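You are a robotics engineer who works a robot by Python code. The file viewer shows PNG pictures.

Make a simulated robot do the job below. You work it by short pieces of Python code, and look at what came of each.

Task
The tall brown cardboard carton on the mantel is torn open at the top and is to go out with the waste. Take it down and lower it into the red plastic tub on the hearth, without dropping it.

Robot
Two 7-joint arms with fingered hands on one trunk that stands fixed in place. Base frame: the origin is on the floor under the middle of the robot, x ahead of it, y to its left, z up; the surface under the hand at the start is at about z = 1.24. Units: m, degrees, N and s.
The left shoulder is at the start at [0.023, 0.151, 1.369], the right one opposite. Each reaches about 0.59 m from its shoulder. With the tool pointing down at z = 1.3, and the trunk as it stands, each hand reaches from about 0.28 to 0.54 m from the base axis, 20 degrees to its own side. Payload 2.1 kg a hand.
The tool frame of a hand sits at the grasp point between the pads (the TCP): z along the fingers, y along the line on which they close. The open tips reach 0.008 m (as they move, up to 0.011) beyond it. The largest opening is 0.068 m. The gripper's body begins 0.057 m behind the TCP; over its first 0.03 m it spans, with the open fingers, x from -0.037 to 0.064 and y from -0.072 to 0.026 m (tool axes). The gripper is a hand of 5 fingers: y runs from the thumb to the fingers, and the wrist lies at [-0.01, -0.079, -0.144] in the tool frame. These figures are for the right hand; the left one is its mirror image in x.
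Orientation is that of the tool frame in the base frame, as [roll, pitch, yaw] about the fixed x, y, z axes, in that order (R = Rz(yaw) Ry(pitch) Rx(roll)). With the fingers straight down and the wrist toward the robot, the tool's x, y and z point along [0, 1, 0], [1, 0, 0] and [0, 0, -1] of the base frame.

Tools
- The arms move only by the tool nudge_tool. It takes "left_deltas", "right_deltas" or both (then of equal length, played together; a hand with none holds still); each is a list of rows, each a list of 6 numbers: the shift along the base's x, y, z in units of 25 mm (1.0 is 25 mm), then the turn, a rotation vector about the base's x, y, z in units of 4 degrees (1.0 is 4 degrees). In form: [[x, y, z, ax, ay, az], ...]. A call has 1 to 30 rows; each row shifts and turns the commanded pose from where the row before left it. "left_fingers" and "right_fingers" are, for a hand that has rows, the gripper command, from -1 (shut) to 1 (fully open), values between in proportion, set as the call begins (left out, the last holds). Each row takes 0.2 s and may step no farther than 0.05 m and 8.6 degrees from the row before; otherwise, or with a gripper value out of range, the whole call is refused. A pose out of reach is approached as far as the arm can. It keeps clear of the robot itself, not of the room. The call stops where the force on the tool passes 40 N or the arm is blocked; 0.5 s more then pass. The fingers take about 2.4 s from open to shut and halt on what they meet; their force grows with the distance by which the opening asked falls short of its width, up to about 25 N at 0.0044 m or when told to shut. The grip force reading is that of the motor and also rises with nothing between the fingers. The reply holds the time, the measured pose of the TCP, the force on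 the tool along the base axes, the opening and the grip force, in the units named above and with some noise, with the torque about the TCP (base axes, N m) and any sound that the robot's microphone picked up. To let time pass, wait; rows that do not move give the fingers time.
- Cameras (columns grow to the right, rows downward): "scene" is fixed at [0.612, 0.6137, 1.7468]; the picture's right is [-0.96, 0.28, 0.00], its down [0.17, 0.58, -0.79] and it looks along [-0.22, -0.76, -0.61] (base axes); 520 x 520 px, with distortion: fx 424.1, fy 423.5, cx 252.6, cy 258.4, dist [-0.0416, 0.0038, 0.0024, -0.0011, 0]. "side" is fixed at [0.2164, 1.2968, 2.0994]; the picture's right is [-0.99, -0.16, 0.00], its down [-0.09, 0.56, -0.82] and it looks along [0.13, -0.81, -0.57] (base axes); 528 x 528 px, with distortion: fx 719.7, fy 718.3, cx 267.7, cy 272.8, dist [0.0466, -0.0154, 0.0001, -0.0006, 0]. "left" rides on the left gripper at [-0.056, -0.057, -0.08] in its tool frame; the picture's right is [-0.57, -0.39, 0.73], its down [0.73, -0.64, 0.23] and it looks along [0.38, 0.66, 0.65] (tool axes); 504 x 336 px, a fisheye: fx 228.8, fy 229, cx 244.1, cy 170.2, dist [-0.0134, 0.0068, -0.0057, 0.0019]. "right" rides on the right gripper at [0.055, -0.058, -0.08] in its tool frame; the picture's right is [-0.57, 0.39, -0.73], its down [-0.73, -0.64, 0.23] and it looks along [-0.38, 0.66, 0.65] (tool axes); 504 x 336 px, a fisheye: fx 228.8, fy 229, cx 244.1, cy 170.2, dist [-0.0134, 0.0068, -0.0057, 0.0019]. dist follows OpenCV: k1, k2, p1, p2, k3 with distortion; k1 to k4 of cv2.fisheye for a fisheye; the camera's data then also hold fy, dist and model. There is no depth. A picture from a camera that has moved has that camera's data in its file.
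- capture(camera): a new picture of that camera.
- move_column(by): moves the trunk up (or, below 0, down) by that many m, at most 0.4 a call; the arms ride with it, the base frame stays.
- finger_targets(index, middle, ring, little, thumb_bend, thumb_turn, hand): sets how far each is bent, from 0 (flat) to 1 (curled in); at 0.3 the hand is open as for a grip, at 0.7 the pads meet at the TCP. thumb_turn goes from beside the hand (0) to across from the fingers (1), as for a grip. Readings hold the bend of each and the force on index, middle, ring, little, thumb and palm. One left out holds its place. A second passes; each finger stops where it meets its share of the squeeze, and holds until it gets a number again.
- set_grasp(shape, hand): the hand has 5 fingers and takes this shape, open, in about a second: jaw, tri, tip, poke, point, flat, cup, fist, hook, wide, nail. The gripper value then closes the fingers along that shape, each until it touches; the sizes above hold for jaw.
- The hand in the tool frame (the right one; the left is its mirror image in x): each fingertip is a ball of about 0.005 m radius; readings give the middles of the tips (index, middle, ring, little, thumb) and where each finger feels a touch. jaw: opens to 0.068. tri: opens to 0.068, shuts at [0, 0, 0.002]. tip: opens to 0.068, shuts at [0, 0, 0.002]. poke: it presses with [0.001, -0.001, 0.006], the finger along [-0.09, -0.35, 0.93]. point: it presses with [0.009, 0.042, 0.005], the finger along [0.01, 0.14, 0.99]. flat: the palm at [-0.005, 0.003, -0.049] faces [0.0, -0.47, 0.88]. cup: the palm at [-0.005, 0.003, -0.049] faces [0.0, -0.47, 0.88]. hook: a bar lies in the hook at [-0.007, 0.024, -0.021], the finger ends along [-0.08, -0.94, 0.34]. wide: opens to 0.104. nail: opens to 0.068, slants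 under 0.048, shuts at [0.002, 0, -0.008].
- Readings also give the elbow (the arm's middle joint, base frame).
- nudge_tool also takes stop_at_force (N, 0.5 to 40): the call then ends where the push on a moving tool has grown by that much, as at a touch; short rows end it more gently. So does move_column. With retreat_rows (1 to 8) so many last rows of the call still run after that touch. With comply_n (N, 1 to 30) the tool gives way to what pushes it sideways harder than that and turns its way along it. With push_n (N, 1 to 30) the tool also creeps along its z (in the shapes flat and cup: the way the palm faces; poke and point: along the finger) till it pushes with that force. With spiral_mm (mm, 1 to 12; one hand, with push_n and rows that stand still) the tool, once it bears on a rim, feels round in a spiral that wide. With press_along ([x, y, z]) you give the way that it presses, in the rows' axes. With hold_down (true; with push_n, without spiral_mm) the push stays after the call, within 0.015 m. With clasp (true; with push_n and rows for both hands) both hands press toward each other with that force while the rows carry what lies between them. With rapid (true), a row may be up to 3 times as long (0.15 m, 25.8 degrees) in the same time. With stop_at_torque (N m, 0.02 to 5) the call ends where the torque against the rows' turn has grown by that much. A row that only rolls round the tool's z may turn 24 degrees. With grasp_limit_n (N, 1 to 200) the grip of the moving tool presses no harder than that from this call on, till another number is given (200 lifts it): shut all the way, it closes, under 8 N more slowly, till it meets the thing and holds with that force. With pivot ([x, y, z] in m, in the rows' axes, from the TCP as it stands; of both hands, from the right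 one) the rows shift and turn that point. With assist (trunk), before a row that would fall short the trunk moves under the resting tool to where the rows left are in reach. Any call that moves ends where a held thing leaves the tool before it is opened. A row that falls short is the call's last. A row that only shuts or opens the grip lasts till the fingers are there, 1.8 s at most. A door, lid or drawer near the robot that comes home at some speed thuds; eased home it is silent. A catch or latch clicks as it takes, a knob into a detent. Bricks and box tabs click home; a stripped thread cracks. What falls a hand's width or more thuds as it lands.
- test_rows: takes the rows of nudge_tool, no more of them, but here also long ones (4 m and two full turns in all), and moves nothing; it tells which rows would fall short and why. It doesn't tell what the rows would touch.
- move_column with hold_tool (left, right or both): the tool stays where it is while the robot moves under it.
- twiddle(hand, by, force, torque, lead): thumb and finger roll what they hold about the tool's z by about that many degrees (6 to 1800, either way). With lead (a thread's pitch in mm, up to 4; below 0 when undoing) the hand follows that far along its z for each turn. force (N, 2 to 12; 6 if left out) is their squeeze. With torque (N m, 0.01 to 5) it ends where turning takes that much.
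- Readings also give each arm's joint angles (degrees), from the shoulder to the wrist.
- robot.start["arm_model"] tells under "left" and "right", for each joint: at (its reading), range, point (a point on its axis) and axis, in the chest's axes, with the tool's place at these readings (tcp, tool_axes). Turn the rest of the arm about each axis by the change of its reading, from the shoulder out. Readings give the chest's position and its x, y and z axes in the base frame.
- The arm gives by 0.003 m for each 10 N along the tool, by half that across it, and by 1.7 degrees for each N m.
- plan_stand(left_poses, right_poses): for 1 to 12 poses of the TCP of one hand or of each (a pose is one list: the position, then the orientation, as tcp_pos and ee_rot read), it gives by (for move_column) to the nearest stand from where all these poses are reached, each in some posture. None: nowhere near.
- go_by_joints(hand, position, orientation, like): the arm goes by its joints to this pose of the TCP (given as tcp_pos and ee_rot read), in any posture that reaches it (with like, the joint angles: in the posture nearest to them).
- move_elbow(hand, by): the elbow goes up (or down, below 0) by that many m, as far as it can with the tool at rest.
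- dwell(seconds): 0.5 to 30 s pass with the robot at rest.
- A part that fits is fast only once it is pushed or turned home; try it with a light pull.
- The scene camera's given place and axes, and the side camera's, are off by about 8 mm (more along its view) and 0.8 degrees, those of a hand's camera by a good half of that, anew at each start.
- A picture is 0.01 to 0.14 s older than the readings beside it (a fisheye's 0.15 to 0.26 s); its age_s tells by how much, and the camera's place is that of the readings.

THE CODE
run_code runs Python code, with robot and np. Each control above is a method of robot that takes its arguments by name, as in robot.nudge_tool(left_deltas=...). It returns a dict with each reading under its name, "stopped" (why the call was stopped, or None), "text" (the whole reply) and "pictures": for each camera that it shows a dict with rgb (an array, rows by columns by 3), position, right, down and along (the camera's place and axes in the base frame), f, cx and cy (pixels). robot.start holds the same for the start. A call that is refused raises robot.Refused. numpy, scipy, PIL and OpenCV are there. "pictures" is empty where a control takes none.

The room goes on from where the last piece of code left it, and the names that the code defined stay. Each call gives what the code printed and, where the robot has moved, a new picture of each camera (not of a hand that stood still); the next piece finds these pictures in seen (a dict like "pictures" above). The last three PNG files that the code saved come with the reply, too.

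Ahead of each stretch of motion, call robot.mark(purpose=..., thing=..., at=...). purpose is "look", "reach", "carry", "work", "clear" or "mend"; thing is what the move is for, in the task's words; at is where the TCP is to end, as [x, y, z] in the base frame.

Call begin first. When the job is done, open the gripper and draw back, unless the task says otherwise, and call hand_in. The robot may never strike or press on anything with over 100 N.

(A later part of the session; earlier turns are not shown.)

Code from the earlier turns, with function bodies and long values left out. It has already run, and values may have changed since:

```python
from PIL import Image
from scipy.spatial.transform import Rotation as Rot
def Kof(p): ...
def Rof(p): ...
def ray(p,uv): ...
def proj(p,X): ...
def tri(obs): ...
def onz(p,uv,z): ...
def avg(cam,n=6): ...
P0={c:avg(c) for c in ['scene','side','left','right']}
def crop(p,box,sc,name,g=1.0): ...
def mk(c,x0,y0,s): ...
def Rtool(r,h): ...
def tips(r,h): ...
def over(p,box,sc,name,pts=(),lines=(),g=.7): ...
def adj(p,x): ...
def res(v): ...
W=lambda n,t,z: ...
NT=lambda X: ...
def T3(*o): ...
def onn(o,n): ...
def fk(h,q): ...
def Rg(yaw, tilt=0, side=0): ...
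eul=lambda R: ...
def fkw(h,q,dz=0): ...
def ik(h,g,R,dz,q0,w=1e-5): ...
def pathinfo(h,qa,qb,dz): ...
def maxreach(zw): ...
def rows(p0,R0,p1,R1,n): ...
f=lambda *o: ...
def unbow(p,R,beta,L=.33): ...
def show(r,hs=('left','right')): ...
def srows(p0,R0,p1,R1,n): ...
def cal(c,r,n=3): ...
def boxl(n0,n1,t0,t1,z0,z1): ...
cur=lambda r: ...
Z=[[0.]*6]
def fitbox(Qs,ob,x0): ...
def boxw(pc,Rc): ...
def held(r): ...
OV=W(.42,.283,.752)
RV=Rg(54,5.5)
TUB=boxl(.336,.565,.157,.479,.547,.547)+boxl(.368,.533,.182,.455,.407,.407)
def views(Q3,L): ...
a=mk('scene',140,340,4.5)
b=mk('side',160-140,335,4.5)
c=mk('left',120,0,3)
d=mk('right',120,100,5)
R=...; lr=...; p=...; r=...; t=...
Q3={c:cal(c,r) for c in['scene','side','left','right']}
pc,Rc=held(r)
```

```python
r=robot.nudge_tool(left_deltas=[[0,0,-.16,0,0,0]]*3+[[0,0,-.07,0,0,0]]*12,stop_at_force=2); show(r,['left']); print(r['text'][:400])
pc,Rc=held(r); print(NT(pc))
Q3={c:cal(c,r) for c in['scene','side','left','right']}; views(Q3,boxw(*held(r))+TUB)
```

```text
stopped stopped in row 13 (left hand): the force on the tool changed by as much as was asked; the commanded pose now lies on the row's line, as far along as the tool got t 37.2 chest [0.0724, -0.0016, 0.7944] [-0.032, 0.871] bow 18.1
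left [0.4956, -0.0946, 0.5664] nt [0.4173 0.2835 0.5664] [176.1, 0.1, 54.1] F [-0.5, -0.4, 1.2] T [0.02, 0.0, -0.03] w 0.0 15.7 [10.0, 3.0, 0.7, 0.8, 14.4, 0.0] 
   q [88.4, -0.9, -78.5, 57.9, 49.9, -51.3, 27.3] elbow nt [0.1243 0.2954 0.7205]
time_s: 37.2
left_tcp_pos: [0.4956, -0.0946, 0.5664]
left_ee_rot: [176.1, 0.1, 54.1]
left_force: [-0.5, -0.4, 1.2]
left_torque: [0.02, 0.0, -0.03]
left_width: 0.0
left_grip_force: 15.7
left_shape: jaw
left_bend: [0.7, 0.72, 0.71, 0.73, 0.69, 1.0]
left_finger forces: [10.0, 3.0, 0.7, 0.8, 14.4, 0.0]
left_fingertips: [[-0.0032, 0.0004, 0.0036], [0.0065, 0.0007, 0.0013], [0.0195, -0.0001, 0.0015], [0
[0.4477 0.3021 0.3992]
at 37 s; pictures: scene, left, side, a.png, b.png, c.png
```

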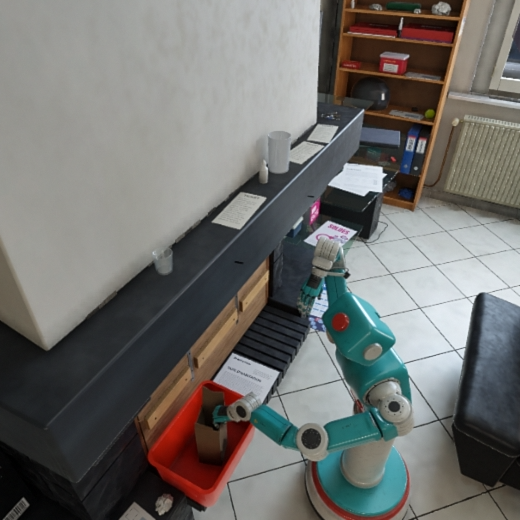

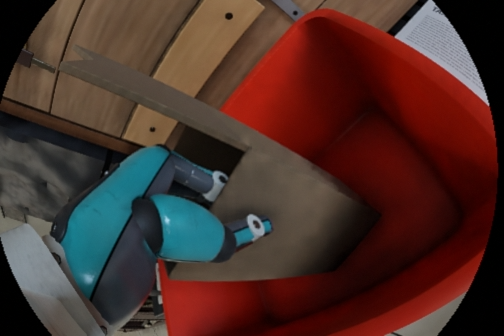

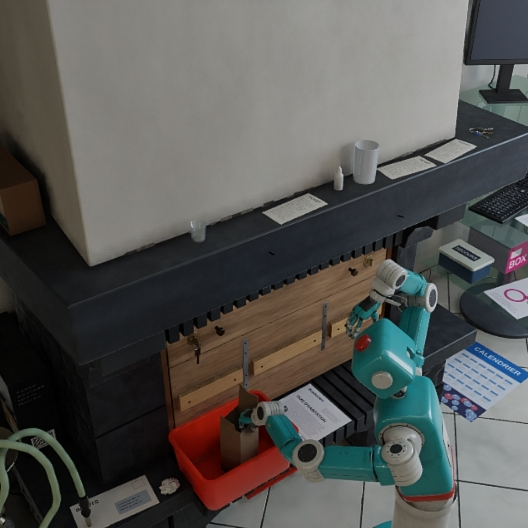

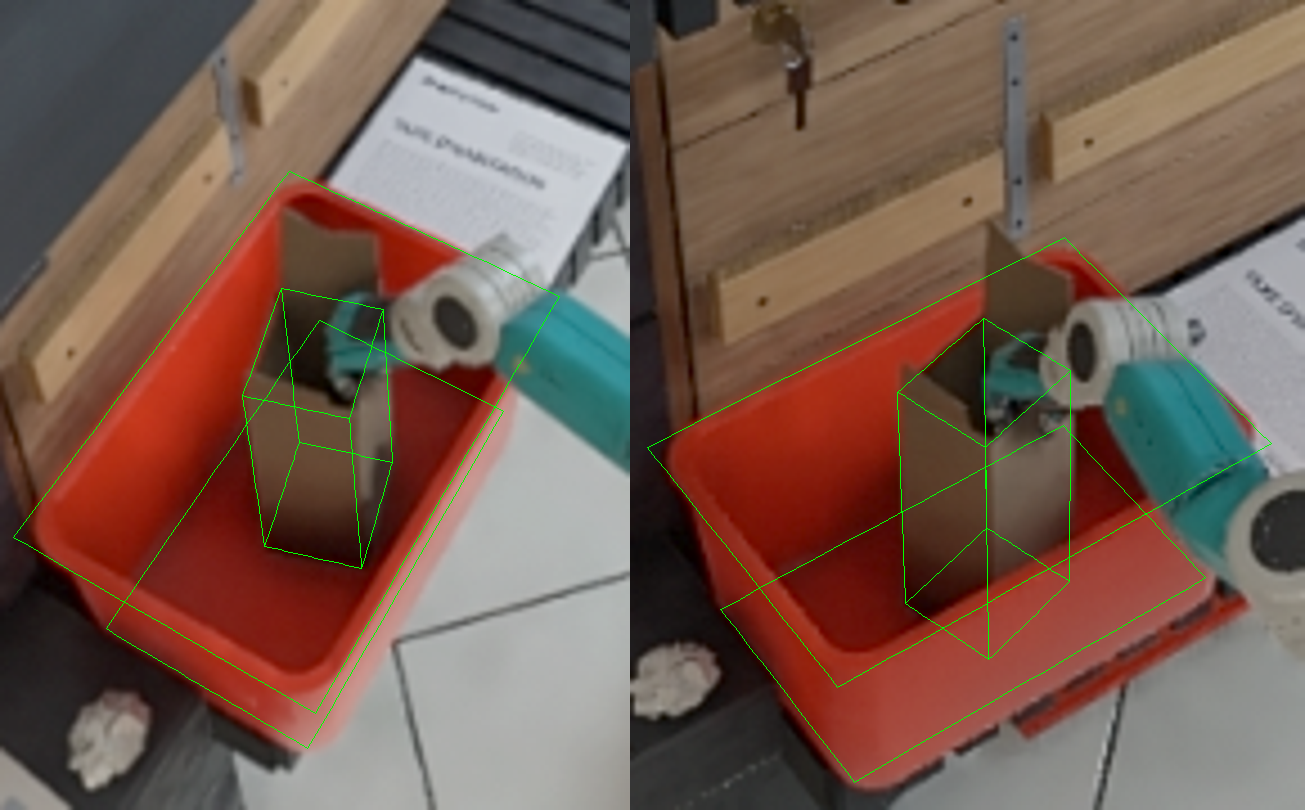

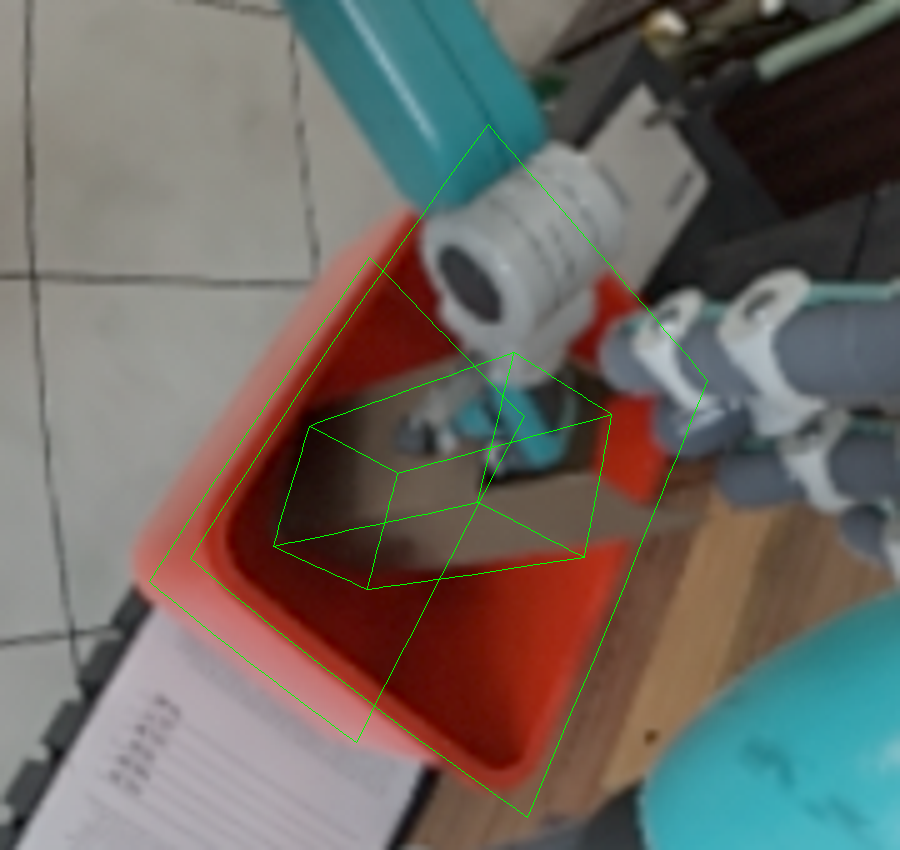

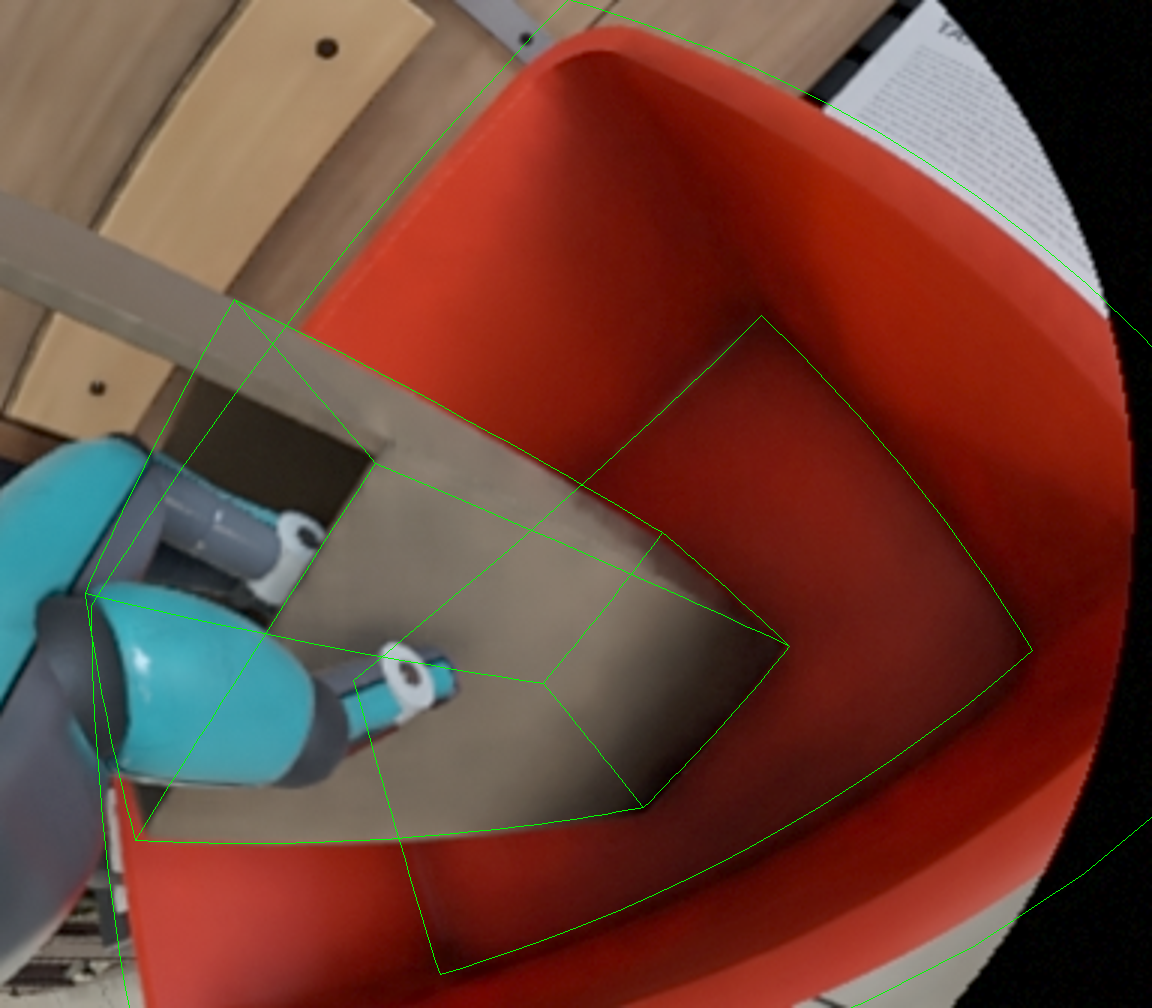

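```python
END=W(.29,.31,.71)
robot.mark(purpose='clear',thing='tall brown cardboard carton',at=list(map(float,END)))
r=robot.nudge_tool(left_deltas=Z,left_fingers=-.1); show(r,['left']); print([l for l in r['text'].split('\n') if 'sound' in l])
p,R=cur(r)
if r['left_width']>.02 and max(r['left_finger forces'])<.5:
    UP=p+[0,0,.056]
    lr=rows(p,R,p+[0,0,.014],R,2)+rows(p+[0,0,.014],R,UP,R,3)+rows(UP,R,UP+W(-.006,0,.014),R,1)+rows(UP,R,UP+W(-.012,0,.012),R,1)
    t=robot.test_rows(left_deltas=lr)['text']; assert t.startswith('every'),t
    r=robot.nudge_tool(left_deltas=lr); show(r,['left'])
    if r['stopped'] is None:
        p,R=cur(r); r=robot.nudge_tool(left_deltas=srows(p,R,END,Rg(62,6),7),left_fingers=1); show(r,['left'])
    print([l for l in r['text'].split('\n') if 'sound' in l])
Q3={c:cal(c,r) for c in['scene','side','left','right']}; views(Q3,boxw(pc,Rc)+TUB)
dd=np.hstack([np.pad(np.clip(np.abs(Q3[c]['rgb'].astype(int)-P0[c]['rgb'])*4,0,255),((0,528-P0[c]['rgb'].shape[0]),(0,0),(0,0))) for c in['scene','side']]).astype(np.uint8)
Image.fromarray(dd).save('b.png')
```

```text
stopped None t 38.5 chest [0.0725, -0.0017, 0.7944] [-0.032, 0.871] bow 18.1
left [0.4957, -0.0946, 0.5661] nt [0.4174 0.2836 0.5661] [176.1, 0.1, 54.1] F [0.0, -0.3, -0.3] T [-0.01, -0.02, -0.01] w 0.0296 0.0 [0.1, 0.1, 0.1, 0.0, 0.1, 0.0] 
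   q [88.4, -0.8, -78.5, 58.0, 49.8, -51.3, 27.3] elbow nt [0.1243 0.2954 0.7205]
[]
stopped None t 40.5 chest [0.0725, -0.0016, 0.7944] [-0.032, 0.871] bow 18.1
left [0.4812, -0.0823, 0.6485] nt [0.3985 0.2821 0.6485] [176.1, 0.1, 54.1] F [0.2, 0.4, -0.4] T [-0.03, 0.01, 0.0] w 0.0301 0.2 [0.0, 0.0, 0.1, 0.0, 0.1, 0.0] 
   q [96.8, 5.9, -72.6, 74.1, 54.3, -66.2, 31.1] elbow nt [0.1102 0.3221 0.749 ]
stopped None t 42.8 chest [0.0722, -0.0003, 0.7932] [-0.032, 0.871] bow 18.1
left [0.4279, 0.0161, 0.71] nt [0.2912 0.314  0.71  ] [174.1, -0.1, 62.1] F [-0.1, -0.1, 0.0] T [0.0, 0.0, -0.01] w 0.0651 0.0 [0.1, 0.1, 0.0, 0.0, 0.0, 0.1] 
   q [98.9, 31.7, -63.6, 112.7, 58.5, -83.9, 46.4] elbow nt [0.0279 0.3767 0.7682]
[]
at 43 s; pictures: scene, left, side, a.png, c.png, b.png
```

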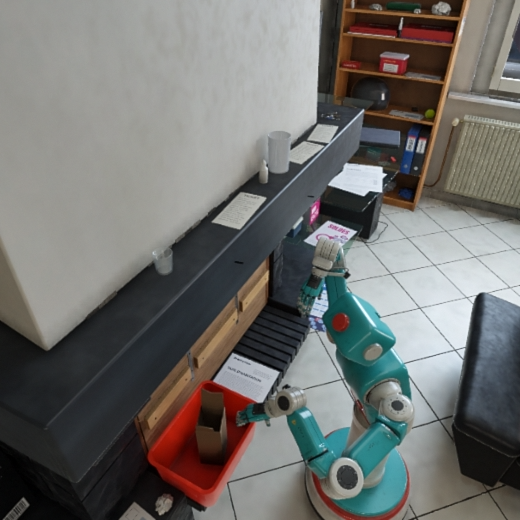

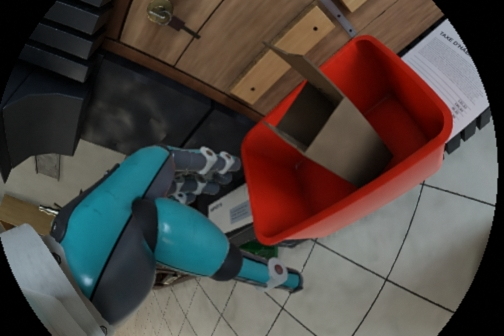

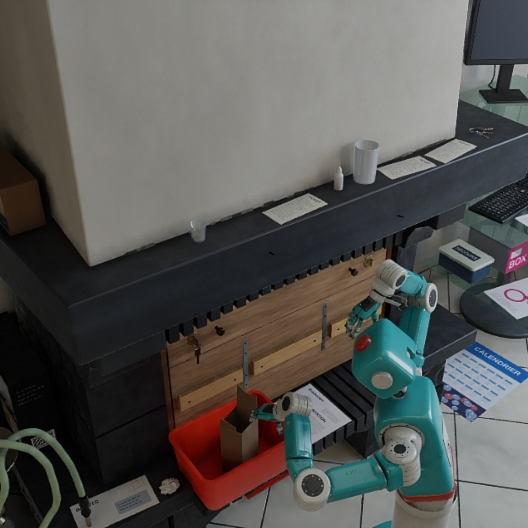

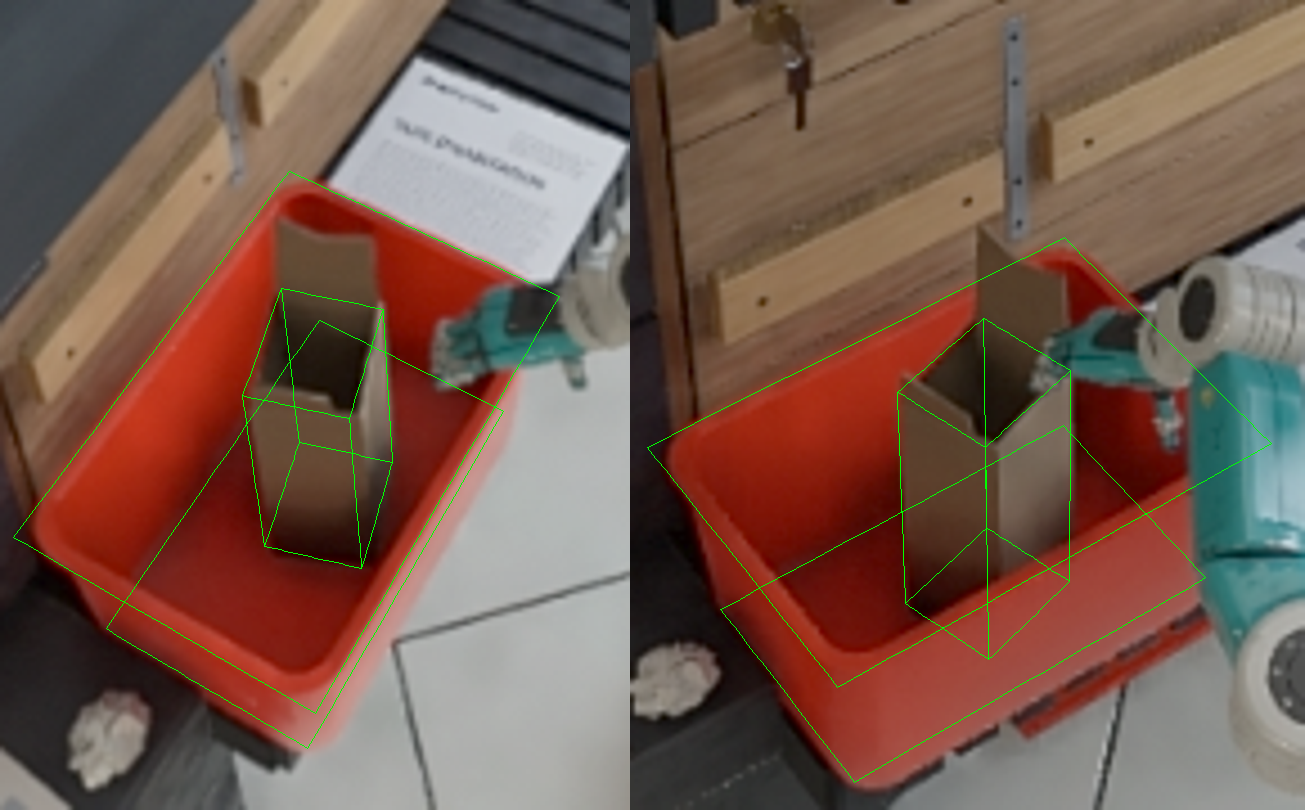

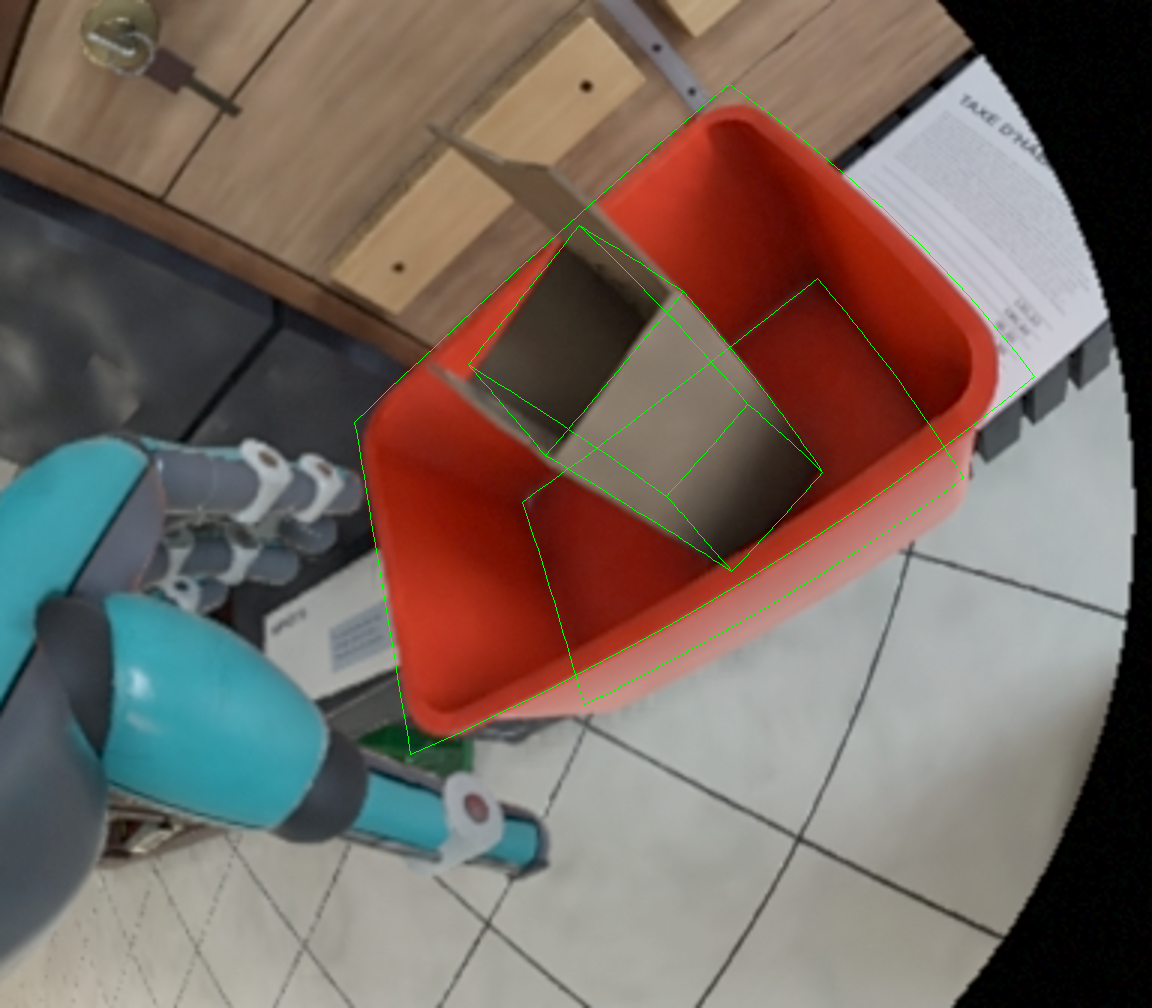

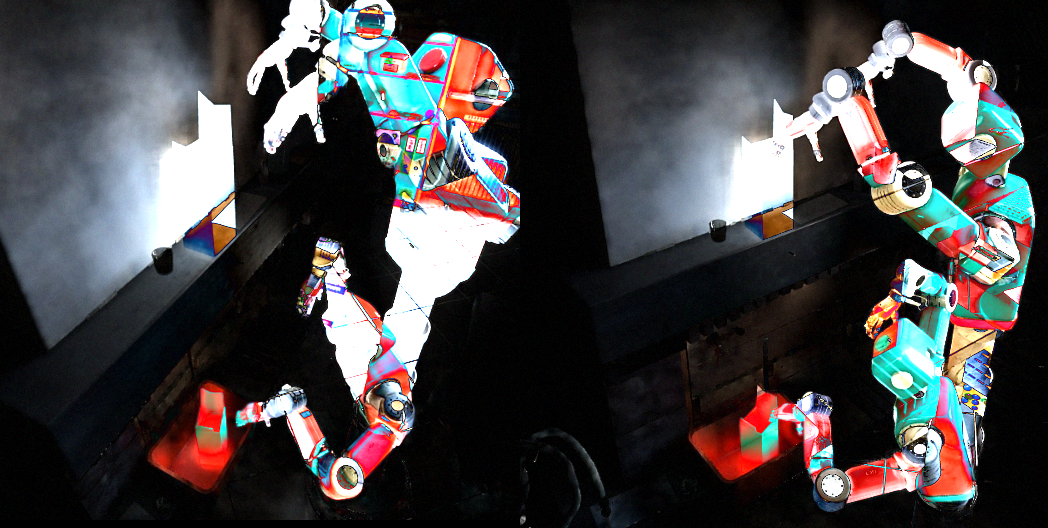

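Request:
hand_in()

```text
Handed in.
```

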